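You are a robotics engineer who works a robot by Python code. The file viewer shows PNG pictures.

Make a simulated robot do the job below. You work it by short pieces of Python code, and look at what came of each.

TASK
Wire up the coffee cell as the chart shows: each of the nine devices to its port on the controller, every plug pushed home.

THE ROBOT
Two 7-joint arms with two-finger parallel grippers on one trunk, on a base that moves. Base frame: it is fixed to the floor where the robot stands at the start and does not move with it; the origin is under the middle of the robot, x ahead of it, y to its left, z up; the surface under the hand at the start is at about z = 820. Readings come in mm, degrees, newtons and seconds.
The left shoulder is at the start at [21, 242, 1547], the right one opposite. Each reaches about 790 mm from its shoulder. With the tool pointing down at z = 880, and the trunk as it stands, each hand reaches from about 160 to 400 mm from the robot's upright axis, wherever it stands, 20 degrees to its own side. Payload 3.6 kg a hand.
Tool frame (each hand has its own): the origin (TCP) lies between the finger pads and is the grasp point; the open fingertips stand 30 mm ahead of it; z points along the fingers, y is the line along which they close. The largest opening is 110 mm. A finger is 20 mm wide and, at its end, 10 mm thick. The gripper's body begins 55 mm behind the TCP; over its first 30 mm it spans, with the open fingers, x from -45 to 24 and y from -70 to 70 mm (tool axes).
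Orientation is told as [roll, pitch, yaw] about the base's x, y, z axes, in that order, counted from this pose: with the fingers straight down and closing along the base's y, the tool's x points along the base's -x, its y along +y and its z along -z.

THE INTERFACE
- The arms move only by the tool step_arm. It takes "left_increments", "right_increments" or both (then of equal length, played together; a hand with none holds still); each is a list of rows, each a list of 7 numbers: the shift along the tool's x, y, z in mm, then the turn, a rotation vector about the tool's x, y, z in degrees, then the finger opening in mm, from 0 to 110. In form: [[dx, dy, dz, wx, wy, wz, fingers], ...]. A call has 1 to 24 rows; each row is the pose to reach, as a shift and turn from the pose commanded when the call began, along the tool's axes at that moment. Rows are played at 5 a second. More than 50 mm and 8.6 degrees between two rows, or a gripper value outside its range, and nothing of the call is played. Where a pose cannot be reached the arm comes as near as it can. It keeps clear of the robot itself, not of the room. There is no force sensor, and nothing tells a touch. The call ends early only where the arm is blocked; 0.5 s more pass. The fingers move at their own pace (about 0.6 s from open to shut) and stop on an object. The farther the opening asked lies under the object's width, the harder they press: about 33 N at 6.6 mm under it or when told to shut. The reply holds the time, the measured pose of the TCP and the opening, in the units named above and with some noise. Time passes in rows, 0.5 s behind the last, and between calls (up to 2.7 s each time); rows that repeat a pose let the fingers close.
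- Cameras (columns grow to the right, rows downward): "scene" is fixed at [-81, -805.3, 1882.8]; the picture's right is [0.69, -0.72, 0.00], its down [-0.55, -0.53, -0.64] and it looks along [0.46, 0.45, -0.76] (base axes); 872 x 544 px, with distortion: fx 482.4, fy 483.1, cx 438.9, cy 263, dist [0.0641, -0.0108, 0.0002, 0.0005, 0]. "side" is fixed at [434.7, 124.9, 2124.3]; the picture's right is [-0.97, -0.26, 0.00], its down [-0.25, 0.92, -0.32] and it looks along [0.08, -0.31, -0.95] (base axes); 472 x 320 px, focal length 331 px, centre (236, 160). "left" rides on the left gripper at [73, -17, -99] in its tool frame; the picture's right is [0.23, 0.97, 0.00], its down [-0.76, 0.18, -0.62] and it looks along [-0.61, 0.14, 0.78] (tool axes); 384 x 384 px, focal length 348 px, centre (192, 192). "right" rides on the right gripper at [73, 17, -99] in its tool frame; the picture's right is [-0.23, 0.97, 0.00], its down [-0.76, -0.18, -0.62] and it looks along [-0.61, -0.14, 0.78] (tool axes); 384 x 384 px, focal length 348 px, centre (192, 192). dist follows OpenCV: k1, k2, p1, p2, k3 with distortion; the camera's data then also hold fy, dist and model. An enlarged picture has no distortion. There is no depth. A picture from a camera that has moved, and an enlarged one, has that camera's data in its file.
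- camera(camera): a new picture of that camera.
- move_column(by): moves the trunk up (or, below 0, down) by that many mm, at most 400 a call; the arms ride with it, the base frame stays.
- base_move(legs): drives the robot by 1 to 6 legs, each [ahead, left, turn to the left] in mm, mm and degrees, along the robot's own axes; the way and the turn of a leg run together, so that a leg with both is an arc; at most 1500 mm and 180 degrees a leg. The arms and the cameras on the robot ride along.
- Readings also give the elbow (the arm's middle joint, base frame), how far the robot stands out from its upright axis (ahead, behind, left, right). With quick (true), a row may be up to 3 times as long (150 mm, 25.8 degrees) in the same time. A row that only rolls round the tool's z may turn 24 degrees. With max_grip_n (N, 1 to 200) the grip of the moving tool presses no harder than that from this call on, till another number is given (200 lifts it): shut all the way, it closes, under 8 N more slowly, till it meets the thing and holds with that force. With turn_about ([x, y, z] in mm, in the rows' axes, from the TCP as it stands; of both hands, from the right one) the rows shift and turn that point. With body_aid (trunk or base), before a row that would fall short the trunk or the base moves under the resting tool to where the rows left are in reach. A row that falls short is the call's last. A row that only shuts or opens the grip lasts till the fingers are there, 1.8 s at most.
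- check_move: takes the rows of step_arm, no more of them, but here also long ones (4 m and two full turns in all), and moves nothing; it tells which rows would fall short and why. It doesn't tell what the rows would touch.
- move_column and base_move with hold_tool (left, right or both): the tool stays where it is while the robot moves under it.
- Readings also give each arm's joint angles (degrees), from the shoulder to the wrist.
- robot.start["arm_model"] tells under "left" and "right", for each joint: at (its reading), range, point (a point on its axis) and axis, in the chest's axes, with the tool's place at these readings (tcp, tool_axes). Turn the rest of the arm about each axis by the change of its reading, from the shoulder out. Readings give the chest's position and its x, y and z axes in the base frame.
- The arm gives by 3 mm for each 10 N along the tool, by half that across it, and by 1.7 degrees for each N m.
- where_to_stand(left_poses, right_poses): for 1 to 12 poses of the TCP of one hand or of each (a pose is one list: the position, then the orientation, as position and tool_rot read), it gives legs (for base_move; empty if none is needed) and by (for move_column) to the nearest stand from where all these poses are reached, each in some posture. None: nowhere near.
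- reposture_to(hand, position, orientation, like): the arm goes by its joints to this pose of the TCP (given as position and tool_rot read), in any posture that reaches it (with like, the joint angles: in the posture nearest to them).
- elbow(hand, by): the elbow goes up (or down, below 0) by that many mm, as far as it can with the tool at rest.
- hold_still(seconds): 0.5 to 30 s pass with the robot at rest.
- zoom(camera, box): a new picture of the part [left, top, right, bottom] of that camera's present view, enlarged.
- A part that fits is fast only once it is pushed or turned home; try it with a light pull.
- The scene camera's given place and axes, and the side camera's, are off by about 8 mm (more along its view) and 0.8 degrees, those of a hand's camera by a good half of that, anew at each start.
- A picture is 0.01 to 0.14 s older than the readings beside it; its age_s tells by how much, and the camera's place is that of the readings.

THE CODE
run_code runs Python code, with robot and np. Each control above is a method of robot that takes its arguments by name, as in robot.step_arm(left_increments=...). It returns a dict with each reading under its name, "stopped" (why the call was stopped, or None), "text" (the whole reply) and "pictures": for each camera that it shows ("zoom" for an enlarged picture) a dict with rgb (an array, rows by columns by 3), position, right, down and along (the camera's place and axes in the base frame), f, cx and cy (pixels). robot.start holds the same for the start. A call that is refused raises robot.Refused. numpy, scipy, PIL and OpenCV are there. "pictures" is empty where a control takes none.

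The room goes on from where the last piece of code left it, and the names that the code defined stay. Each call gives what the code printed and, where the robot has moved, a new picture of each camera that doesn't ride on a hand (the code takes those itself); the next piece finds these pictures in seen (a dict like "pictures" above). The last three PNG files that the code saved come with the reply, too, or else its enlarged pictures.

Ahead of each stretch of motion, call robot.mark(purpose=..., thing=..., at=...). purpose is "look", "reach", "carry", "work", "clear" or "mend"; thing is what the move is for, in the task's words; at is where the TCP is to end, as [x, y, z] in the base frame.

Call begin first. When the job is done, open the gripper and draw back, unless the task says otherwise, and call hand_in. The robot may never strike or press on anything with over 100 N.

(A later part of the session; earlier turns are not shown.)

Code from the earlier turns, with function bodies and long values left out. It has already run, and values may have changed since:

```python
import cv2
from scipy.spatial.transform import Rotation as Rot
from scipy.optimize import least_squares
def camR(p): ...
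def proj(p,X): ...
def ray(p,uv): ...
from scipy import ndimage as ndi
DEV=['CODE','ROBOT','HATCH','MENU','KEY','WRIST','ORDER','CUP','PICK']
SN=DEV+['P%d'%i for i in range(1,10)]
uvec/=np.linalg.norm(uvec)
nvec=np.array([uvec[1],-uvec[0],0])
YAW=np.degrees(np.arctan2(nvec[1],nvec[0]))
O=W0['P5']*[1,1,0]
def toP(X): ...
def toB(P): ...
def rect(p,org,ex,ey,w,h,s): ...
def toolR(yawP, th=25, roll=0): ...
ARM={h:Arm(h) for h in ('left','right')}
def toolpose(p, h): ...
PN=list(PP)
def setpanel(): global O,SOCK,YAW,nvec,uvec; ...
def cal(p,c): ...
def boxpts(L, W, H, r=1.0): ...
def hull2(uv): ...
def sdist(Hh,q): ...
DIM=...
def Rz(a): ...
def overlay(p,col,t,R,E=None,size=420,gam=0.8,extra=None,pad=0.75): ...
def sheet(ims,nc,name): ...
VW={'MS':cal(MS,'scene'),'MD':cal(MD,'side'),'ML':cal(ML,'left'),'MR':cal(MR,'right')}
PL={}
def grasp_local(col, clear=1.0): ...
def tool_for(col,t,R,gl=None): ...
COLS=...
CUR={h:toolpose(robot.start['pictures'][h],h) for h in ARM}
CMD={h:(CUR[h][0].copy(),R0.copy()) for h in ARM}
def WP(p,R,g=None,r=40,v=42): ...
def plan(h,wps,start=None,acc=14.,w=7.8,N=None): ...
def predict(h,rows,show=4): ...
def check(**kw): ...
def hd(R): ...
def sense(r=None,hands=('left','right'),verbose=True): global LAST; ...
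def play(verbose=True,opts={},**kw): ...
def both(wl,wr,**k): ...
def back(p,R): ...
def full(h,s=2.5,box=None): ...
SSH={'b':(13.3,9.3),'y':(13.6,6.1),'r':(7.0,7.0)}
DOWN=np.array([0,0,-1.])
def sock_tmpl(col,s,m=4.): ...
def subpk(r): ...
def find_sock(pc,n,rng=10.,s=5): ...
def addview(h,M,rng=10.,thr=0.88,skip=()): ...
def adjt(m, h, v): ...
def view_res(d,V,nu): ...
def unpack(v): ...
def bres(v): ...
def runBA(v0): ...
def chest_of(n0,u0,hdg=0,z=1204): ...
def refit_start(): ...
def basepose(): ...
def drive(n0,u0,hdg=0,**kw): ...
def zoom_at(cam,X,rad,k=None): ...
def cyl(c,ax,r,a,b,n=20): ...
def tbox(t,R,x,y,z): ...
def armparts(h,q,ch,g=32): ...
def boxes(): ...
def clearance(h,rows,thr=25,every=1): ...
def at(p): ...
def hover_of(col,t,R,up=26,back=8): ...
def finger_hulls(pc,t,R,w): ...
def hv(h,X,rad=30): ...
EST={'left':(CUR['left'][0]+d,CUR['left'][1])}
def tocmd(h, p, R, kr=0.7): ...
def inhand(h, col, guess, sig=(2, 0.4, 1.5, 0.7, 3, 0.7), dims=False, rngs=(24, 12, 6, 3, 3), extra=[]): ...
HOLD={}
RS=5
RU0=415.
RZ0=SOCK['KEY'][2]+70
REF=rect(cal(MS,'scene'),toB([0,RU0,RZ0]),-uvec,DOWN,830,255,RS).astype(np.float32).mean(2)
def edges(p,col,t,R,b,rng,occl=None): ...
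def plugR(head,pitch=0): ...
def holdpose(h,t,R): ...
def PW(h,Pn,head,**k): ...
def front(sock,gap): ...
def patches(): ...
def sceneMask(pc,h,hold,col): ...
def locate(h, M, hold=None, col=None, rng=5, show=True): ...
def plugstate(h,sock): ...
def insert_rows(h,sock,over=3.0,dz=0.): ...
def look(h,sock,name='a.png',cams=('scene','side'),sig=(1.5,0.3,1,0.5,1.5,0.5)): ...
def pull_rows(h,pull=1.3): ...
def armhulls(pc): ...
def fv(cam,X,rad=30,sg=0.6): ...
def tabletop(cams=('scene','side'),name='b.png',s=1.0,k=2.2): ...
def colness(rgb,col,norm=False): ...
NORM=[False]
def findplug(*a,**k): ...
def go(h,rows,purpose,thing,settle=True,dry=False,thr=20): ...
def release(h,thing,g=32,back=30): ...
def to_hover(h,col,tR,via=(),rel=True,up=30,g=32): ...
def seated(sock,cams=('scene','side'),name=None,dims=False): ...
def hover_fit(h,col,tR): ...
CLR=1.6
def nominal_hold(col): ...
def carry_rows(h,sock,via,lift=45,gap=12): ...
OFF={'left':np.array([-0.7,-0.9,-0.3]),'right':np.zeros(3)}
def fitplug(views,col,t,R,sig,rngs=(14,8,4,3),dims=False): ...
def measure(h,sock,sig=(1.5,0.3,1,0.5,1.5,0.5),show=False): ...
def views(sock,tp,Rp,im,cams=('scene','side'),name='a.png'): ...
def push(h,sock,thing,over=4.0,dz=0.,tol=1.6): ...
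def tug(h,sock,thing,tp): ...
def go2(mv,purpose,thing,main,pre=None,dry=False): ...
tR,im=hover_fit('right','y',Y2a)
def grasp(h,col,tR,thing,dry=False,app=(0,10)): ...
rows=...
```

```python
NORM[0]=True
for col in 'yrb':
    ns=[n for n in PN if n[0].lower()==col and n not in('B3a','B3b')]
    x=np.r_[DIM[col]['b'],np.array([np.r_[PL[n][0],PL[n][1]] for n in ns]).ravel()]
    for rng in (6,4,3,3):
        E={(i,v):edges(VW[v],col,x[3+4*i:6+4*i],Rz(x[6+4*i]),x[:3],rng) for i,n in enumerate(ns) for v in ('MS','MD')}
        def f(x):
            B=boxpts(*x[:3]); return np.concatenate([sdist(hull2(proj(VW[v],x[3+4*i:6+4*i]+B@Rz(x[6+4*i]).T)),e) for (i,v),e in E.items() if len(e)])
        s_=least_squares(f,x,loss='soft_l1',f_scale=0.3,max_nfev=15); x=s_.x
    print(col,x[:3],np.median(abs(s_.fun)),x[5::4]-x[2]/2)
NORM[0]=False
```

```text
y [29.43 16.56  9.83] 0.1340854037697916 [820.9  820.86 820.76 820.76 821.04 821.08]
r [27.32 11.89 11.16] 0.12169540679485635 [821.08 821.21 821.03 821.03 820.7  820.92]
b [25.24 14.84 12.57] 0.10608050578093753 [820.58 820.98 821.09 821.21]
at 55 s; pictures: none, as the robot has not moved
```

```python
DIM['r']['b']=[27.25,11.95,11.15]; DIM['b']['b']=[25.15,14.92,12.5]; ZT=821.0
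B2a=findplug('b',(-335,48),110)
rows=to_hover('right','b',B2a,via=[WP(toB([-170,-340,1065]),toolR(20,30),r=70),WP(toB([-300,-90,985]),toolR(85),r=80)],up=25)
r=go('right',rows,'reach','middle blue lead, plug for port 7')
ims=seated('PICK')
tR,im=hover_fit('right','b',B2a); sheet(ims+[im],3,'a.png')
```

```text
plug front [-340.24   60.27  827.38] heading,pitch,roll [110.42  -0.06  -0.08] n [108, 54] med 0.24
right 21 rows; ik err 0.0 q [ 61.  14. -82. 111.  91. -91.   8.] {('fing', 'PICK'): (6.7, 0), ('fing', 'plugPICK'): (-4.5, 0)}
right at [-325.79   26.9   879.43] [110.47  25.09  -0.14] | cam-cmd [ 2.04 -0.95 -0.02] [ 0.15 -0.04 -0.01] | read-cmd [ 1.68 -1.24 -1.25] w 31.7 q [  43.    9.  -64.  110.   90. -114.    7.] elbow [-381. -309.  953.]
PICK seat offset [-0.09  0.03  0.12 -0.32 -0.65 -0.24  0.    0.    0.  ] sd [0.11 0.09 0.2 ] n [140, 83]
hover fit (plug frame) [ 0.28 -1.15 -1.1  -0.34 -0.89  0.19] sd [0.39 0.06 0.26] n [154] 0.49
at 60 s; pictures: scene, side, a.png
```

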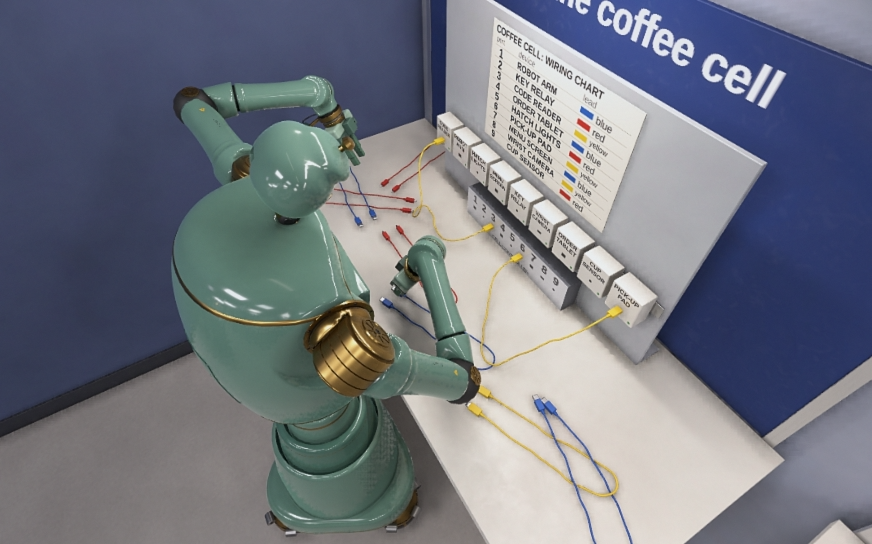

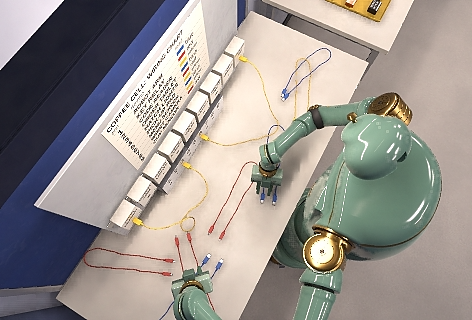

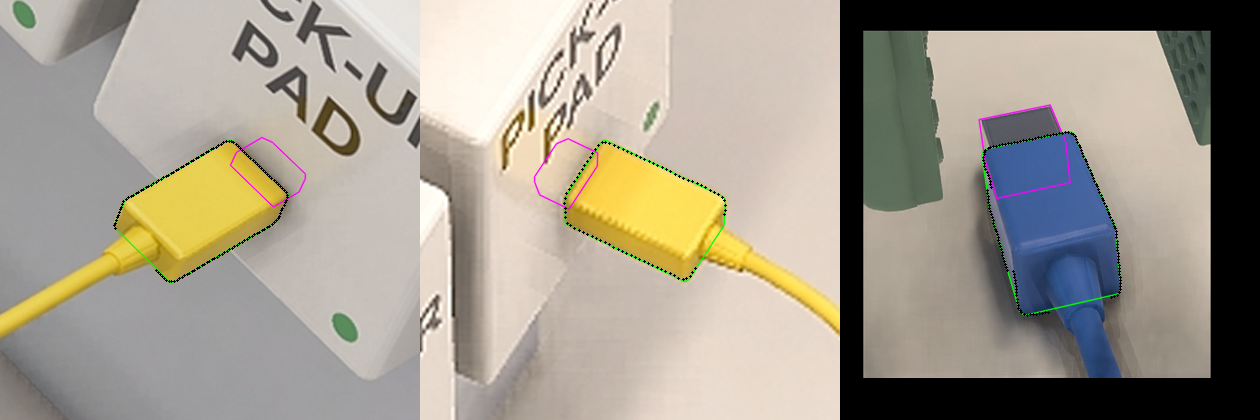

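```python
V=hv('right',tR[0]+tR[1]@[-10,0,0],26)
t,R,E,info=fitplug([V],'b',B2a[0],Rz(YAW+110.42),[3,3,1.0,0.1,0.1,3],rngs=(30,14,6,3,3),dims=[0.4,0.1,0.4]); print(info)
im0=overlay(V[0],'b',t,R,E[0],630,pad=0.65)[::-1,::-1]
im=grasp('right','b',tR,'middle blue lead, plug for port 7')
H_,V,E,info,(t,R)=inhand('right','b',nominal_hold('b'),sig=(2,0.3,1.5,0.3,0.1,0.5),dims=[0.4,0.01,0.4]); print(info)
sheet([im0,overlay(V[0],'b',t,R,E[0],630,pad=0.65)[::-1,::-1]],2,'a.png')
```

```text
{'x': array([ 0.23, -1.14, -1.16, -0.02, -0.02,  0.12,  0.47, -0.15,  0.11]), 'sd': array([0.8 , 0.11, 0.59, 0.1 , 0.1 , 0.17, 0.23, 0.08, 0.2 ]), 'n': [153], 'med': 0.2743322464691923}
right 6 rows; ik err 0.0 q [ 51.  11. -77. 107.  86. -96.   4.] {('fing', 'table'): (0.6, 3)}
right at [-330.91   33.93  851.89] [110.4   25.09   0.  ] | cam-cmd [ 0.48 -2.16 -1.06] [ 0.19 -0.02 -0.22] | read-cmd [ 1.82 -1.84 -0.15] w 13.9 q [  40.    8.  -65.  107.   84. -110.    3.] elbow [-394. -301.  945.]
hold vs nominal [ 0.13  0.1  -0.12 -0.14 -1.02  0.55] n [41] 0.65
{'x': array([ 0.39,  0.04, -0.46, -0.03, -0.01,  0.29,  0.23, -0.  ,  0.29]), 'sd': array([0.95, 0.2 , 0.58, 0.28, 0.1 , 0.35, 0.33, 0.01, 0.25]), 'n': [41], 'med': 0.420571175956874}
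at 62 s; pictures: scene, side, a.png
```

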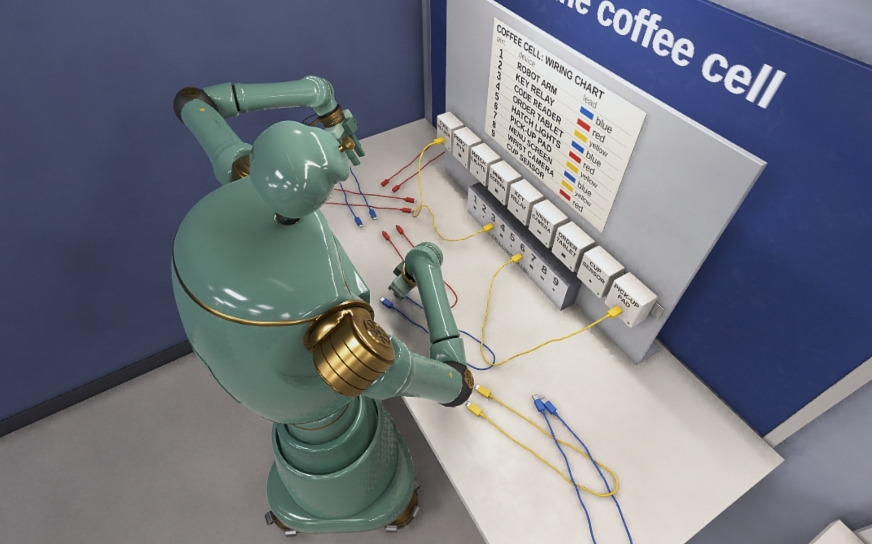

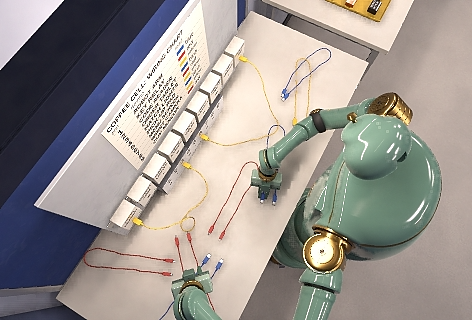

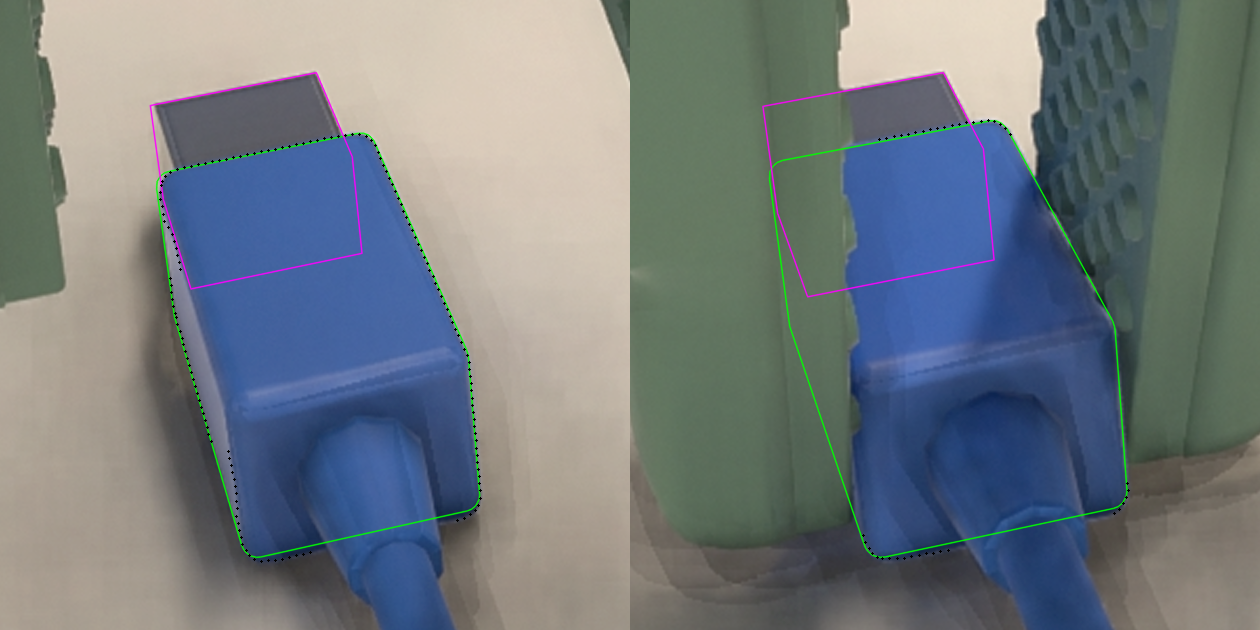

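```python
DIM['b']['b']=[25.5,14.85,12.65]
HOLD['right'],V,E,info,_=inhand('right','b',nominal_hold('b'),sig=(1,0.2,0.6,0.5,0.4,0.5)); print(info['x'][:6])
SIG=(0.6,0.2,0.4,0.5,0.8,0.5)
OFF['right']=np.array([-0.7,-0.7,2.0])
rows=carry_rows('right','P7',[PW('right',[-205,-5,898],60,r=90),PW('right',[-85,-84,880],6,r=30)],lift=55)
r=go('right',rows,'carry','middle blue lead, plug for port 7')
look('right','P7',sig=SIG);
```

```text
[ 0.16  0.06 -0.33 -0.08 -0.05  0.23]
right 21 rows; ik err 0.0 q [ 71.  14. -76.  80.  70. -97.  93.] {('fing', 'table'): (8.0, 0)}
right at [-52.33 -92.97 894.74] [-0.43 24.85 -0.  ] | cam-cmd [-1.16 -1.65 -0.76] [-0.05  0.12 -0.21] | read-cmd [-1.27 -3.24 -0.2 ] w 13.9 q [  55.    6.  -50.   80.   56. -111.   83.] elbow [-328. -298. 1004.]
locate [('P5', 0.99), ('P6d', 0.99), ('P9', 1.0), ('P9d', 0.99)] shift(n,u,z) [-1.76 -0.17  2.89] [ 0.2  -0.03  0.12] sd [0.21 0.21 0.24] res 2.9
in-hand change [ 0.13  0.07 -0.12 -0.19 -0.19  0.3 ] n [42] med 0.35
P7 front-socket [-26.69  -1.26  -0.04] tip [-13.69  -1.21  -0.03] yaw,pitch(up),roll [ 0.22  0.07 -0.07] | est-cmd [-2.47 -2.05  2.13]
at 66 s; pictures: scene, side, a.png
```

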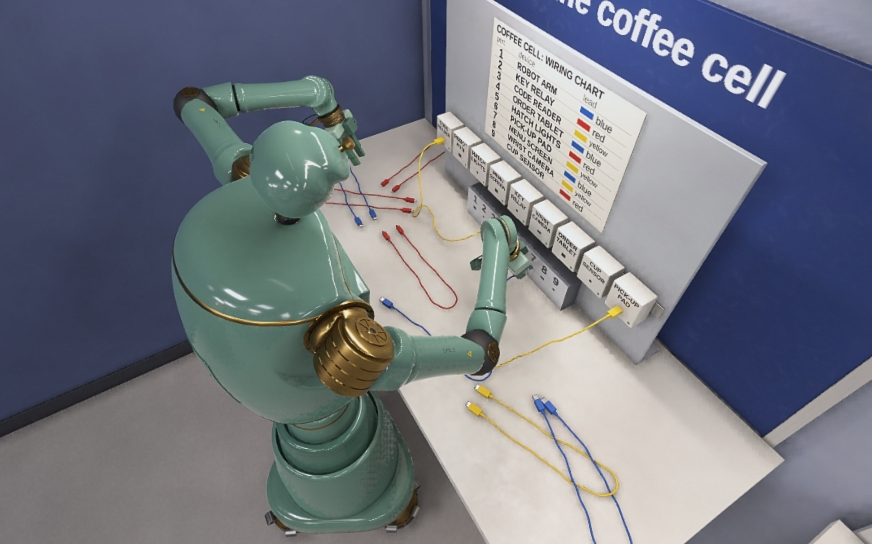

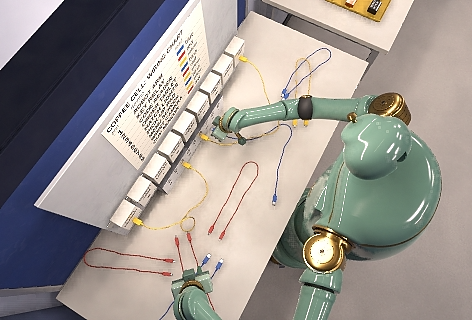

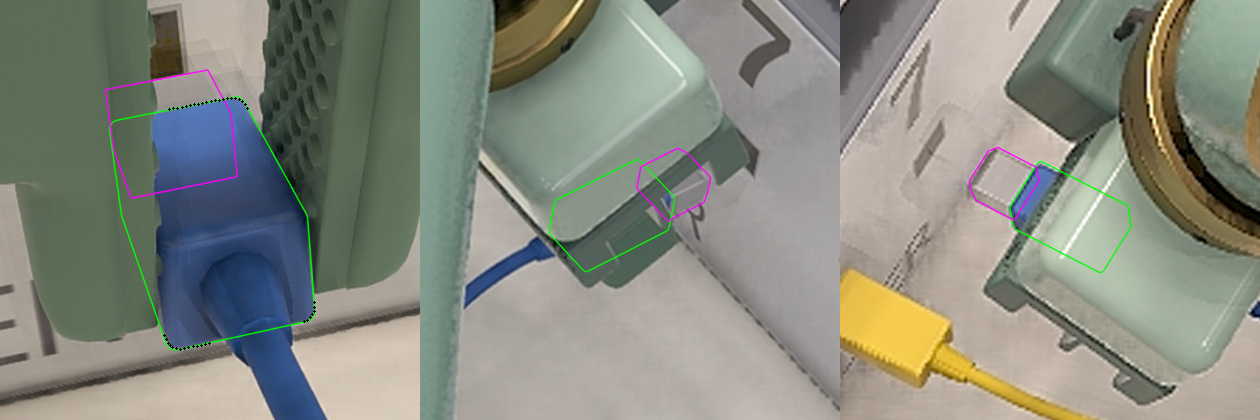

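```python
push('right','P7','blue plug into port 7')
tabletop(('side',))
```

```text
right 9 rows; ik err 0.0 q [ 68.   9. -67.  70.  66. -96.  84.] {('fing', 'ctrl'): (-0.6, 8)}
in-hand change [ 0.44 -0.08 -0.11 -0.03 -0.59  0.14] n [42] med 0.35
P7 front-socket [ 1.04  0.1  -0.06] tip [14.04  0.11 -0.02] yaw,pitch(up),roll [ 0.05  0.2  -0.22] | est-cmd [-5.67 -1.74  2.37]
arm gave [-3.21  0.32  0.24]
in-hand change [ 0.28 -0.06 -0.12  0.04 -0.27  0.  ] n [41] med 0.29
P7 front-socket [ 1.37  0.06 -0.18] tip [14.37  0.08 -0.01] yaw,pitch(up),roll [ 0.12  0.75 -0.11] | est-cmd [-1.05 -2.11  2.  ]
plug moved [ 0.33 -0.05 -0.12] arm gave [ 1.42 -0.06 -0.14]
FAST
at 68 s; pictures: scene, side, a.png, b.png
```

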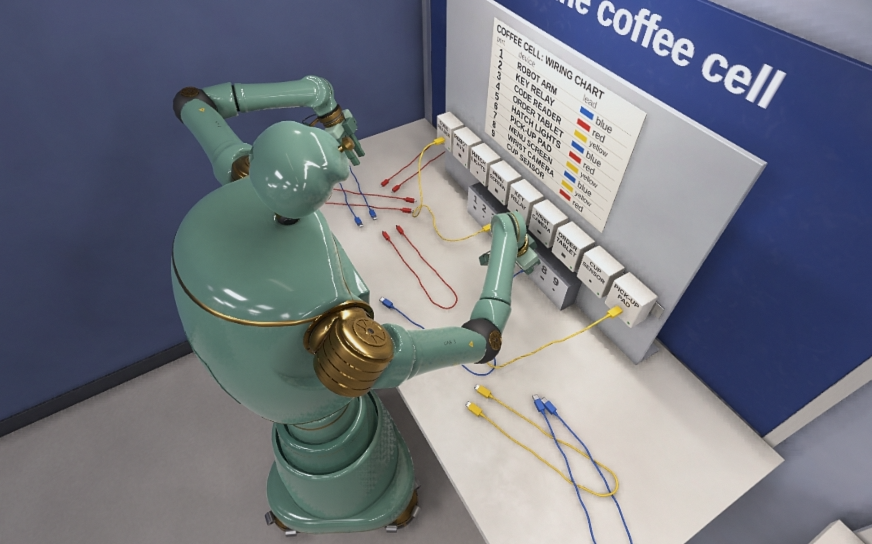

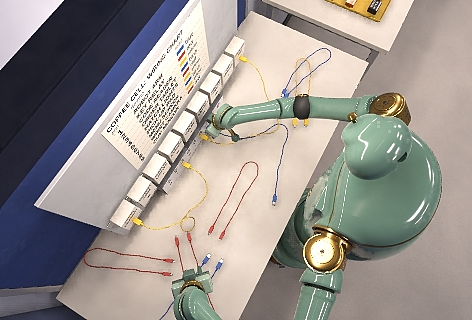

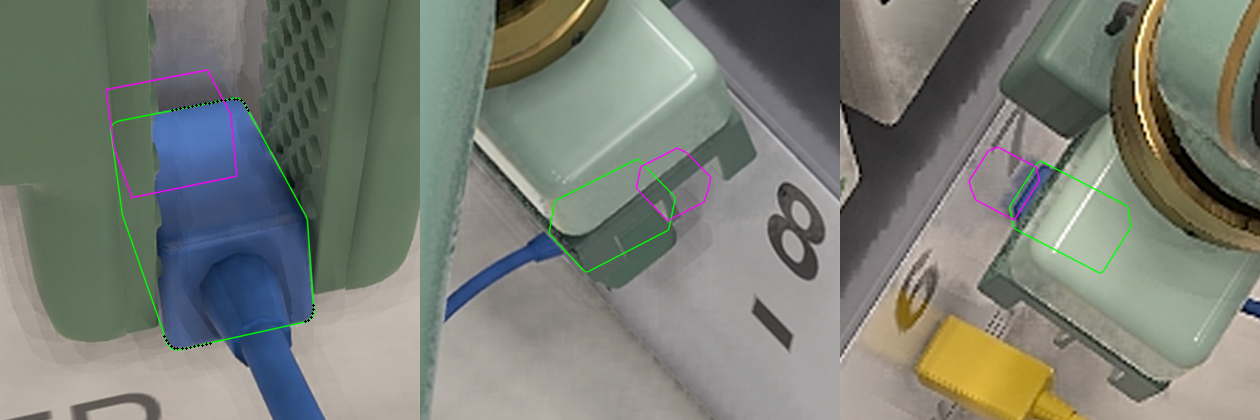

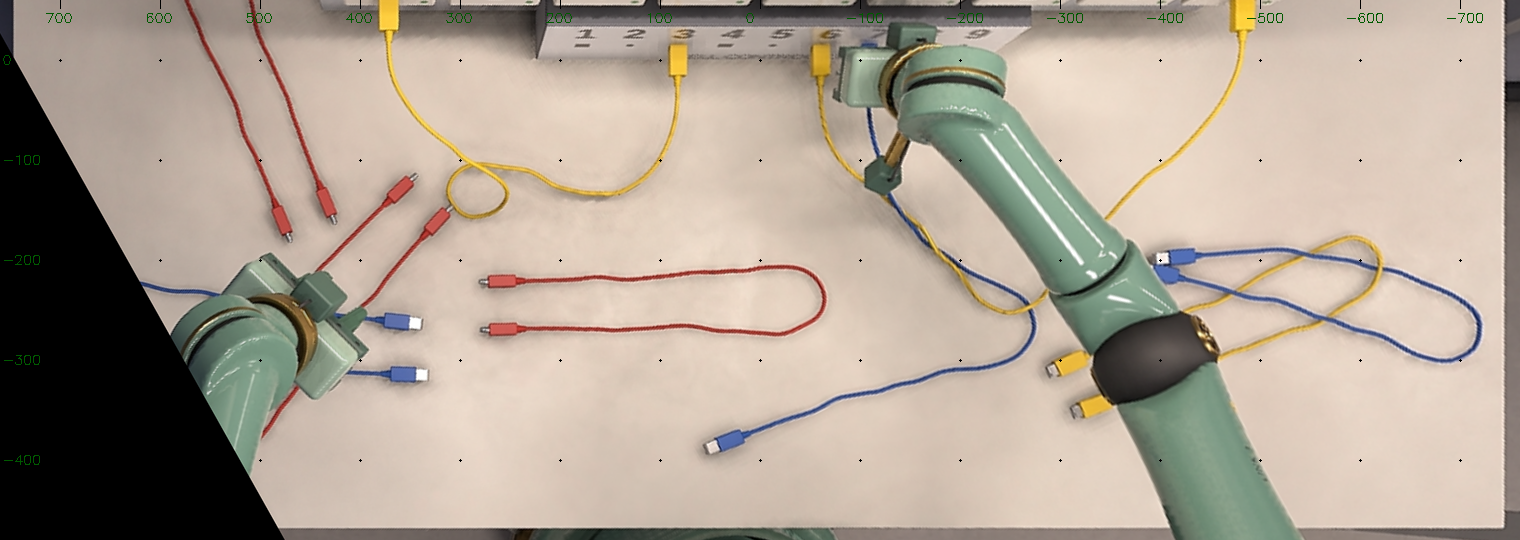

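```python
pre,w0=release('right','',30)
rows=np.vstack([pre,plan('right',[w0,WP(toB([-130,-30,950]),toolR(35),r=70),WP(toB([-218,95,935]),toolR(88))])])
r=go('right',rows,'reach','middle red lead, plug for port 9',settle=False)
robot.mark(purpose='reach',thing='middle red lead, plug for port 9',at=at(toB([-218,195,935])))
old={h:(CUR[h],CMD[h]) for h in ARM}; old['left']=(CUR['left'],CMD['left'])
r=drive(-639,50)
for h in ARM:
    dR=Rz(hd(CUR[h][1])[0]-hd(old[h][0][1])[0]); CMD[h]=(CUR[h][0].copy(),dR@old[h][1][1])
ims=seated('P7'); 
R3a=findplug('r',(-221,258),91); sheet(ims,2,'a.png')
```

```text
right 16 rows; ik err 0.0 q [ 73.   1. -79.  88.  93. -88.  20.] {('bump', 'WRIST'): (14.5, 0), ('fing', 'ctrl'): (4.0, 0), ('fing', 'plugP6'): (10.0, 1), ('fing', 'plugP7'): (-6.1, 0)}
right at [-218.02   94.16  934.83] [87.94 25.2  -0.46] | cam-cmd [-0.23 -0.81 -0.17] [ 0.08 -0.45 -0.25] | read-cmd [-0.19 -1.3   1.5 ] w 29.9 q [  56.   -5.  -59.   89.   85. -110.   20.] elbow [-328. -235. 1008.]
leg [-1.0, 99.9, -0.2]
left at [-267.11  517.82 1031.31] [-45.2   25.05   0.35] | cam-cmd [ 1.34 -5.43  1.31] [ 0.12 -0.3   0.04] | read-cmd [ 2.07 -8.11 -1.3 ] w 31.8 q [ 75. 104. -72. 115. 129. -75. -16.] elbow [-610.  603. 1229.]
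right at [-218.1   191.05  935.37] [87.57 25.11 -0.5 ] | cam-cmd [-1.42 -6.46  0.37] [-0.02 -0.46 -0.54] | read-cmd [-0.65 -6.63  1.6 ] w 29.9 q [  56.   -5.  -59.   89.   85. -110.   20.] elbow [-332. -137. 1007.]
base [-638.45   53.53    0.  ] 0.07290715892676225
P7 seat offset [ 0.13  0.23  0.14  0.19  0.2   0.22 -0.   -0.   -0.  ] sd [0.12 0.15 0.25] n [109, 70]
plug front [-221.86  272.31  826.53] heading,pitch,roll [91.13  0.03 -0.04] n [85, 63] med 0.38
at 74 s; pictures: scene, side, a.png
```

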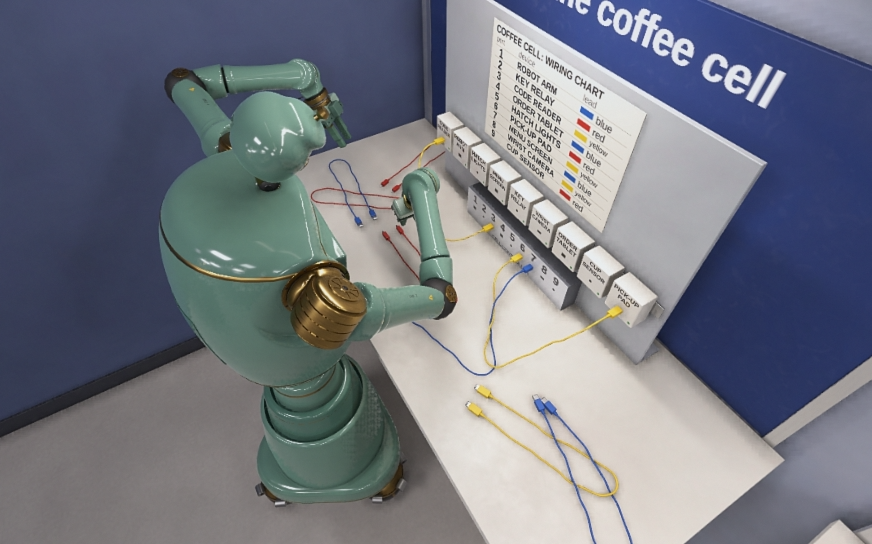

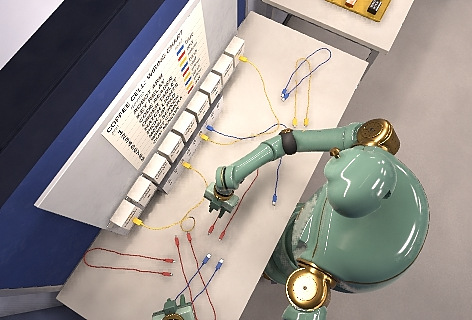

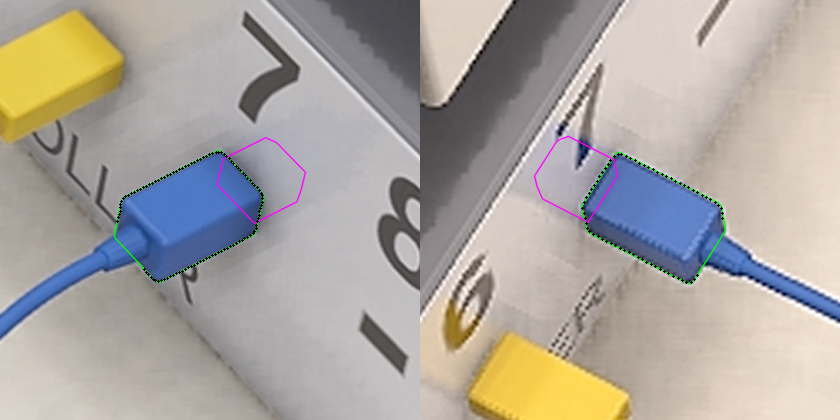

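```python
rows=to_hover('right','r',R3a,rel=False,up=12,g=30)
r=go('right',rows,'reach','middle red lead, plug for port 9')
tR,im0=hover_fit('right','r',R3a)
V=hv('right',tR[0]+tR[1]@[-10,0,0],26)
t,R,E,info=fitplug([V],'r',R3a[0],Rz(YAW+91.13),[3,3,1.0,0.1,0.1,3],rngs=(30,14,6,3,3),dims=[0.4,0.1,0.4]); print(info)
sheet([im0,overlay(V[0],'r',t,R,E[0],420,pad=0.65)[::-1,::-1]],2,'a.png')
```

```text
right 6 rows; ik err 0.0 q [ 66.  -7. -80.  74.  86. -83.   9.] {}
right at [-221.57  235.81  879.22] [91.23 25.12 -0.63] | cam-cmd [-0.59 -0.7  -0.02] [-0.03 -0.53 -0.17] | read-cmd [0.23 0.61 0.66] w 29.9 q [ 53. -12. -62.  74.  75. -98.   7.] elbow [-349. -100. 1001.]
hover fit (plug frame) [ 0.28  0.21 -2.37 -0.36 -0.61  0.23] sd [0.42 0.06 0.29] n [144] 0.46
{'x': array([-0.75,  0.33, -1.76, -0.02, -0.01,  0.12,  0.33, -0.22,  0.13]), 'sd': array([0.86, 0.13, 0.65, 0.1 , 0.1 , 0.14, 0.23, 0.07, 0.21]), 'n': [143], 'med': 0.2510093169383746}
at 75 s; pictures: scene, side, a.png
```

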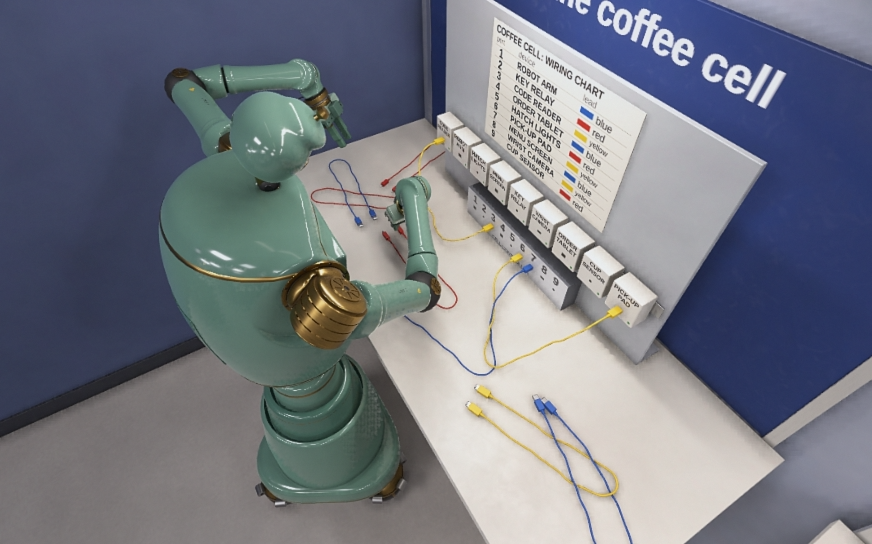

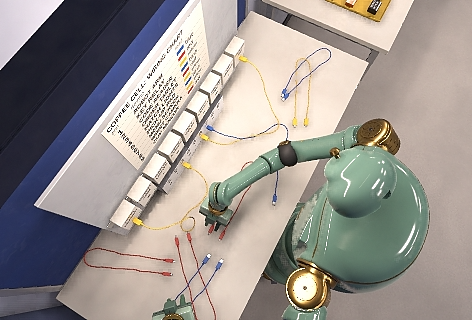

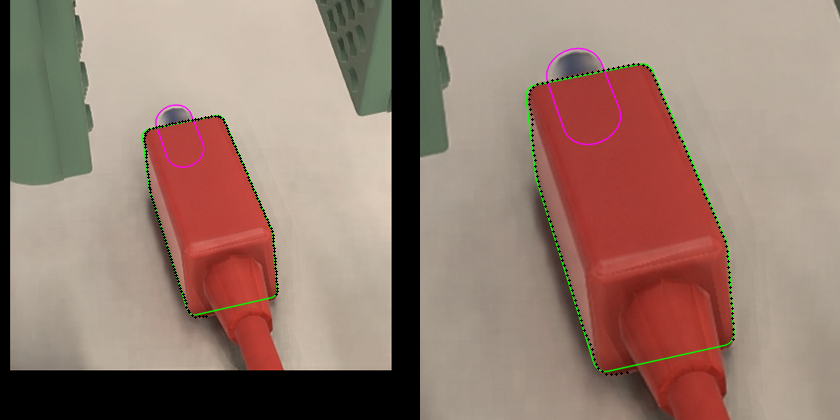

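```python
DIM['r']['b']=[27.48,11.68,11.25]
ZOFF={'left':-1.7,'right':-1.1}
def hover_fit(h,col,tR):
    t0,R0_=tR; t0=t0+[0,0,ZOFF[h]]; V=hv(h,t0+R0_@[-10,0,0],26)
    t,R,E,info=fitplug([V],col,t0,R0_,[3,3,0.5,0.3,0.5,3],rngs=(30,14,6,3,3)); print('hover fit (plug frame)',info['x'][:6],'n',info['n'],round(info['med'],2))
    return (t,R),overlay(V[0],col,t,R,E[0],420,pad=1.0)[::-1,::-1]
def grasp(h,col,tR,thing,dry=False,app=(0,10)):
    EST[h]=CUR[h]; t,R=tR; R=Rz(np.degrees(np.arctan2(R[1,0],R[0,0])))
    gp,gR=tool_for(col,t,R,grasp_local(col,CLR)); p,Rc=tocmd(h,gp,gR)
    rows=plan(h,[WP(p-R[:,0]*app[0]+[0,0,app[1]],Rc,r=6,v=15),WP(p,Rc,v=9)],acc=8); rows=np.vstack([rows,rows[-1],np.r_[rows[-1][:6],0]])
    go(h,rows,'reach',thing,settle=False,dry=dry,thr=12)
    if dry: return
    HOLD[h],V,E,info,(t,R)=inhand(h,col,nominal_hold(col),sig=(1.2,0.2,0.7,0.5,0.6,0.5)); print('hold vs nominal',info['x'][:6],'n',info['n'],round(info['med'],2))
    return overlay(V[0],col,t,R,E[0],420)[::-1,::-1]
tR,im0=hover_fit('right','r',R3a)
im=grasp('right','r',tR,'middle red lead, plug for port 9'); sheet([im0,im],2,'a.png')
OFF['right']=np.array([-2.0,-0.5,2.5])
rows=carry_rows('right','P9',[PW('right',[-150,90,925],55,r=90),PW('right',[-95,-150,915],5,r=45)],lift=60)
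go('right',rows,'','',dry=True)
```

```text
hover fit (plug frame) [-1.21  0.41 -0.31 -0.01 -0.03  0.17] n [143] 0.2
right 6 rows; ik err 0.0 q [ 64. -10. -81.  68.  84. -79.   5.] {('fing', 'table'): (-0.0, 4)}
right at [-219.77  244.77  851.6 ] [91.48 25.25 -0.01] | cam-cmd [ 1.53  0.15 -0.8 ] [ 0.22 -0.44  0.05] | read-cmd [ 0.58 -0.78  0.09] w 10.8 q [ 52. -14. -63.  68.  72. -93.   1.] elbow [-355.  -89.  995.]
hold vs nominal [ 0.12  0.06  0.41 -0.22 -0.42  0.28] n [28] 0.45
right 20 rows; ik err 0.0 q [ 68.  41. -71.  90.  75. -86.  74.] {('fing', 'table'): (7.4, 0)}
every row is in reach
at 77 s; pictures: scene, side, a.png
```

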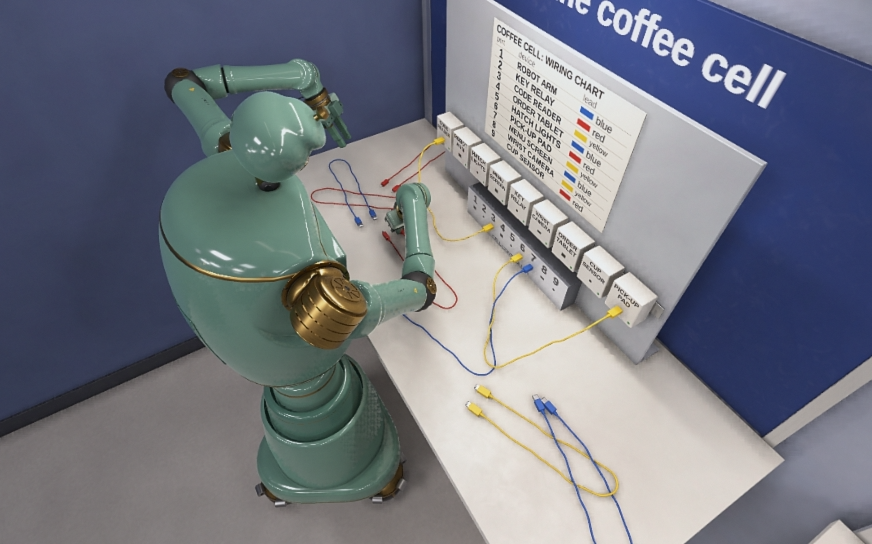

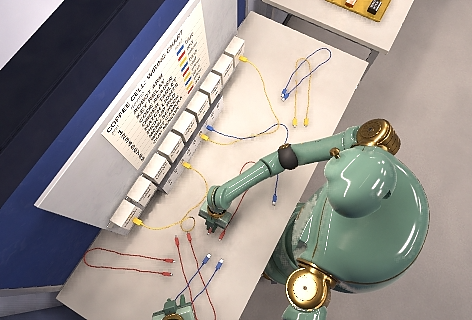

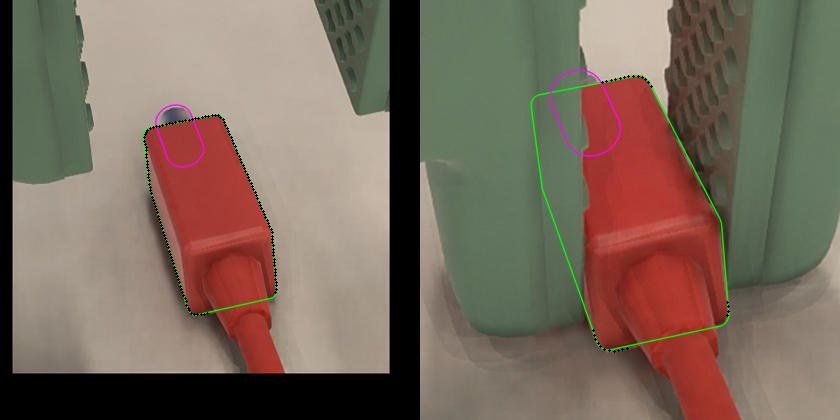

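```python
rows=carry_rows('right','P9',[PW('right',[-115,135,965],50,r=90),PW('right',[-72,-110,950],8,r=70),PW('right',[-58,-181,882],0,r=15,v=32)],lift=50)
r=go('right',rows,'carry','middle red lead, plug for port 9')
look('right','P9',sig=SIG);
```

```text
right 20 rows; ik err 0.0 q [ 70.  41. -74.  90.  75. -84.  75.] {('fing', 'table'): (7.8, 0)}
right at [ -47.15 -181.22  894.29] [-0.7  24.89  0.48] | cam-cmd [ 0.43  1.85 -0.85] [ 0.13 -0.36 -0.22] | read-cmd [ 0.3   1.03 -0.94] w 10.7 q [  49.   30.  -40.   91.   66. -103.   67.] elbow [-370. -328. 1006.]
locate [('P8', 0.99), ('P8d', 0.99)] shift(n,u,z) [-3.47 -0.8   2.71] [0.14 0.   0.01] sd [0.97 0.27 0.43] res 1.2
in-hand change [ 0.06  0.08  0.03 -0.14 -0.44  0.22] n [28] med 0.44
P9 front-socket [-22.82   1.74  -0.48] tip [-13.33   1.74  -0.36] yaw,pitch(up),roll [0.   0.71 0.21] | est-cmd [-3.52  1.1   1.86]
at 82 s; pictures: scene, side, a.png
```

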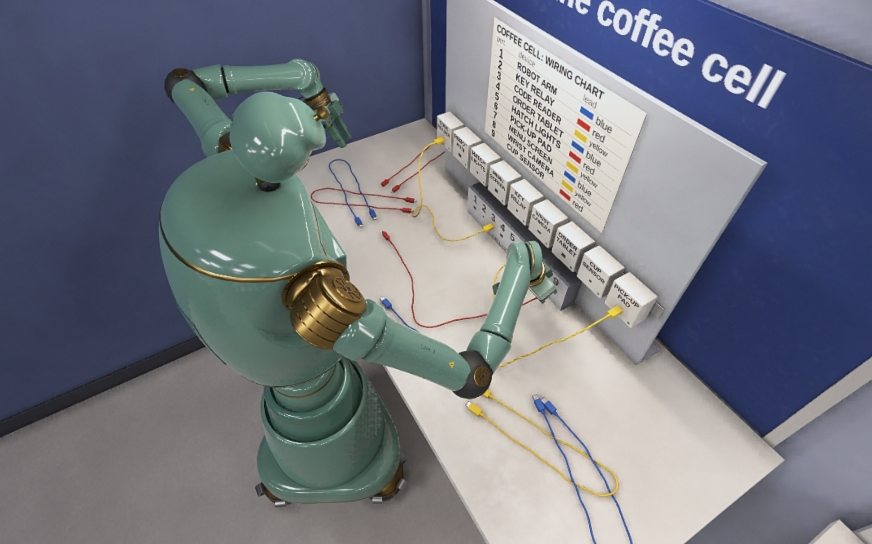

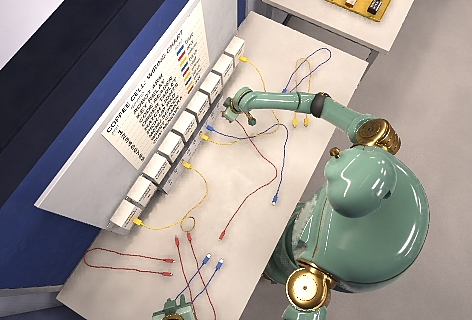

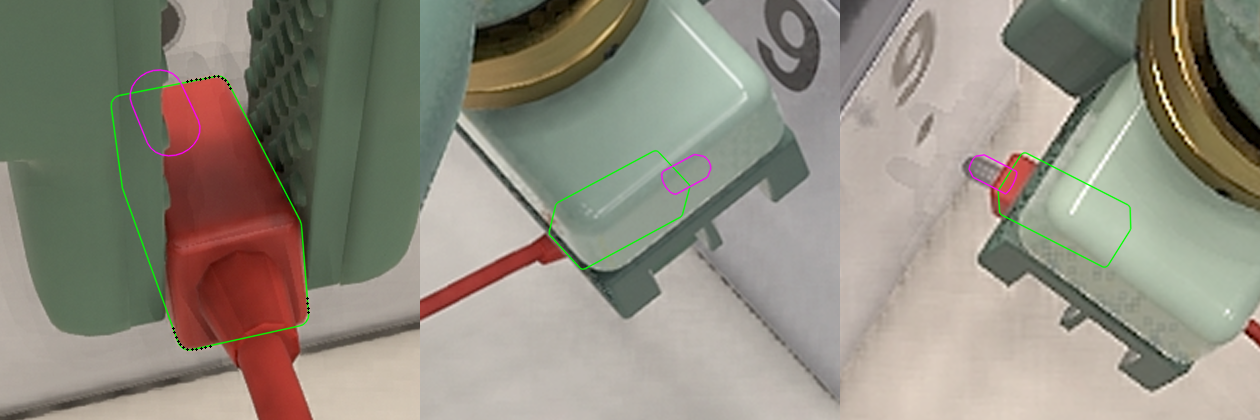

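```python
SHIFT={'left':np.array([-1.5,0.3,0.8,0.0,0.1,0.]),'right':np.array([-1.6,0.6,2.6,0.2,0.0,0.12])}
def patches():
    out=[]
    for n in SN:
        _,u,z=toP(SOCK[n]); out.append((n,u,z,10,8))
        if n in DEV: out+=[(n+'led',u-30.5,z-14,6,6),(n+'t1',u+17,z+29,15,10),(n+'t2',u-17,z+29,15,10)]
        else: out.append((n+'d',u,z+28,13,11))
    z=SOCK['P5'][2]
    return out+[('txt%d'%i,u,z-36,14,8) for i,u in enumerate((-72,-43,-14,14,43,72))]
def locate(h,M,hold=None,col=None,rng=5,show=True):
    pc=cal(M,h); pc['nom']=M; m=sceneMask(pc,h,hold,col); pm=dict(pc); pm['rgb']=m; F=[]
    v0=np.r_[Rz(YAW)@SHIFT[h][:3],SHIFT[h][3:]]
    for nm,u,z,a,b in patches():
        X=toB([0,u,z]); c=camR(pc)@(X-pc['position'])
        if c[2]<40: continue
        org=toB([0,u+a,z+b]); mk=(rect(pm,org,-uvec,DOWN,2*a+1e-6,2*b+1e-6,RS)>250)
        if mk.mean()<0.2: continue
        g=cv2.GaussianBlur(rect(pc,org,-uvec,DOWN,2*a+1e-6,2*b+1e-6,RS).astype(np.float32).mean(2),(0,0),1.6); mk=ndi.binary_erosion(mk,iterations=2,border_value=1)
        if mk.sum()<200 or g[mk].std()<9: continue
        x0,y0=(RU0-u-a-rng)*RS,(RZ0-z-b-rng)*RS
        ref=cv2.warpAffine(REF,np.array([[1,0,-x0],[0,1,-y0]]),(g.shape[1]+2*rng*RS,g.shape[0]+2*rng*RS))
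        r=np.nan_to_num(cv2.matchTemplate(ref,g,cv2.TM_CCOEFF_NORMED,mask=mk.astype(np.float32)),nan=0,posinf=0,neginf=0); pk,sc=subpk(r)
        if sc<0.88: continue
        iy,ix=np.unravel_index(r.argmax(),r.shape); cx_=2*r[iy,ix]-r[iy,ix-1]-r[iy,ix+1]; cy_=2*r[iy,ix]-r[iy-1,ix]-r[iy+1,ix]
        off=pk/RS-rng; F.append((nm,proj(pc,X),X-uvec*off[0]+DOWN*off[1],np.clip(0.012/np.sqrt([cx_+1e-9,cy_+1e-9]),0.08,3)*(1+20*max(0.97-sc,0))*(2 if nm[:3]=='txt' else 1),sc))
    def f(v):
        q=adjt(pc,h,v); r=[(v-v0)/[.8,.8,.8,.15,.15,.15]]
        for nm,uv,X,sg,_ in F:
            d=ray(q,uv); Y=q['position']+d*((O-q['position'])@nvec)/(d@nvec); e=toP(Y)-toP(X); r.append(e[1:]/sg)
        return np.concatenate(r)
    s_=least_squares(f,v0,loss='soft_l1',f_scale=1.5); sd=np.sqrt(np.diag(np.linalg.inv(s_.jac.T@s_.jac)))
    if show: print('locate',[(a[0],round(float(a[4]),2)) for a in F],'shift(n,u,z)',Rz(-YAW)@s_.x[:3],s_.x[3:],'sd',sd[:3],'res',np.round(abs(s_.fun[6:]).max(),1) if F else None)
    t,R=toolpose(M,h); return t+s_.x[:3],Rot.from_rotvec(np.radians(s_.x[3:])).as_matrix()@R
def sockpoly(sock):
    w,h_=SSH[COLS[sock]]
    P=[(w/2*np.cos(a),w/2*np.sin(a)) for a in np.linspace(0,6.283,24)] if COLS[sock]=='r' else [(w/2,h_/2),(-w/2,h_/2),(-w/2,-h_/2),(w/2,-h_/2)]
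    return np.array([SOCK[sock]+uvec*a-DOWN*b for a,b in P])
def look(h,sock,name='a.png',cams=('scene','side'),sig=None,refit=True):
    col=COLS[sock]; M=full(h,2.5,[0,0,384,290]); EST[h]=locate(h,M,HOLD[h],col)
    H_,V,E,info,tR=inhand(h,col,HOLD[h],sig=sig or SIG,rngs=(16,8,4,3,3)); print('in-hand change',info['x'][:6],'n',info['n'],'med',round(info['med'],2))
    if refit: HOLD[h]=H_
    tp,Rp=plugstate(h,sock); t0,R0_=CUR[h]; SP=t0+(sockpoly(sock)-EST[h][0])@EST[h][1]@R0_.T
    ims=[overlay(V[0],col,*tR,E[0],420,extra=[(proj(V[0],SP),(0,255,255))],pad=0.85)[::-1,::-1]]
    for cam in cams:
        z=zoom_at(cam,tp,30); pc=cal(z,cam); ims.append(overlay(pc,col,tp+Rp[:,0]*0,Rp,None,420,pad=1.15,extra=[(proj(pc,sockpoly(sock)),(0,255,255))]))
    sheet(ims,len(ims),name); return tp,Rp
look('right','P9',refit=False);
```

```text
locate [('P8', 1.0), ('P8d', 0.99), ('txt0', 0.96)] shift(n,u,z) [-1.81 -0.6   2.08] [0.22 0.02 0.02] sd [0.5  0.22 0.26] res 2.2
in-hand change [ 0.06  0.03 -0.01 -0.04 -0.16  0.11] n [28] med 0.4
P9 front-socket [-21.18   1.97  -1.13] tip [-11.68   1.98  -1.01] yaw,pitch(up),roll [0.01 0.68 0.28] | est-cmd [-1.85  1.29  1.23]
at 82 s; pictures: a.png
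```

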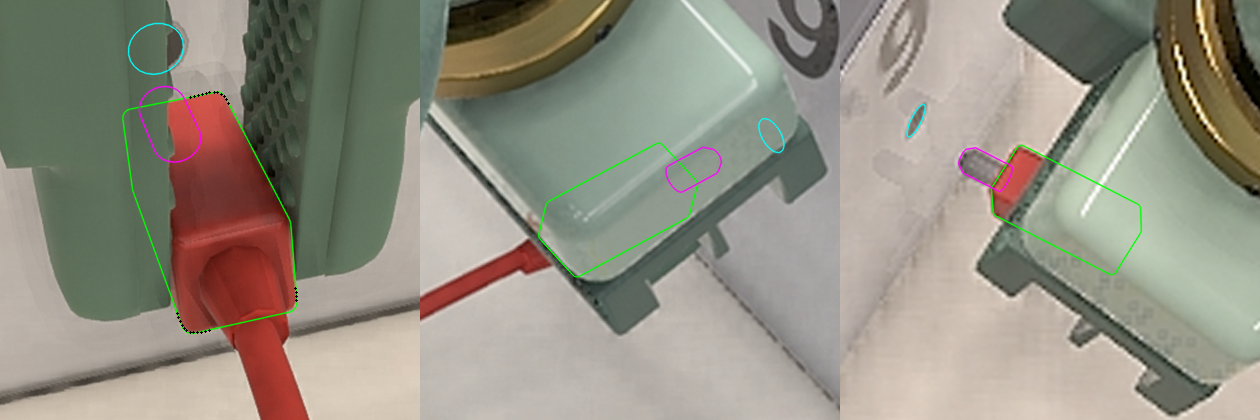

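```python
def measure(h,sock,sig=(0.8,0.2,0.4,0.5,1.0,0.5),show=False):
    col=COLS[sock]; M=full(h,2.5,[0,0,384,290]); EST[h]=locate(h,M,HOLD[h],col,show=show)
    H_,V,E,info,tR=inhand(h,col,HOLD[h],sig=sig,rngs=(16,8,4,3,3)); print('in-hand change',info['x'][:6],'n',info['n'],'med',round(info['med'],2))
    keep=HOLD[h]; HOLD[h]=H_; out=plugstate(h,sock); HOLD[h]=keep
    return out+(overlay(V[0],col,*tR,E[0],420)[::-1,::-1],)
push('right','P9','red plug into port 9',dz=0.2)
tabletop(('side',))
R3b=findplug('r',(-268,258),78)
```

```text
right 8 rows; ik err 0.0 q [ 57.  31. -48.  82.  69. -97.  65.] {('fing', 'ctrl'): (0.5, 6)}
in-hand change [ 0.07  0.01  0.01 -0.02 -0.25  0.07] n [29] med 0.39
P9 front-socket [-1.55 -0.1   1.46] tip [ 7.95 -0.06  1.43] yaw,pitch(up),roll [ 0.23 -0.22  0.02] | est-cmd [-7.25  1.08  2.71]
arm gave [-5.4  -0.21  1.48]
in-hand change [ 0.07  0.02  0.02 -0.02 -0.27  0.06] n [29] med 0.39
P9 front-socket [-1.77 -0.18  1.5 ] tip [ 7.73 -0.15  1.56] yaw,pitch(up),roll [0.22 0.39 0.09] | est-cmd [-0.85  1.18  0.97]
plug moved [-0.22 -0.08  0.03] arm gave [ 1.   -0.11 -0.26]
FAST
plug front [-269.81  271.41  826.61] heading,pitch,roll [91.22  0.    0.07] n [87, 62] med 0.35
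at 84 s; pictures: scene, side, a.png, b.png
```

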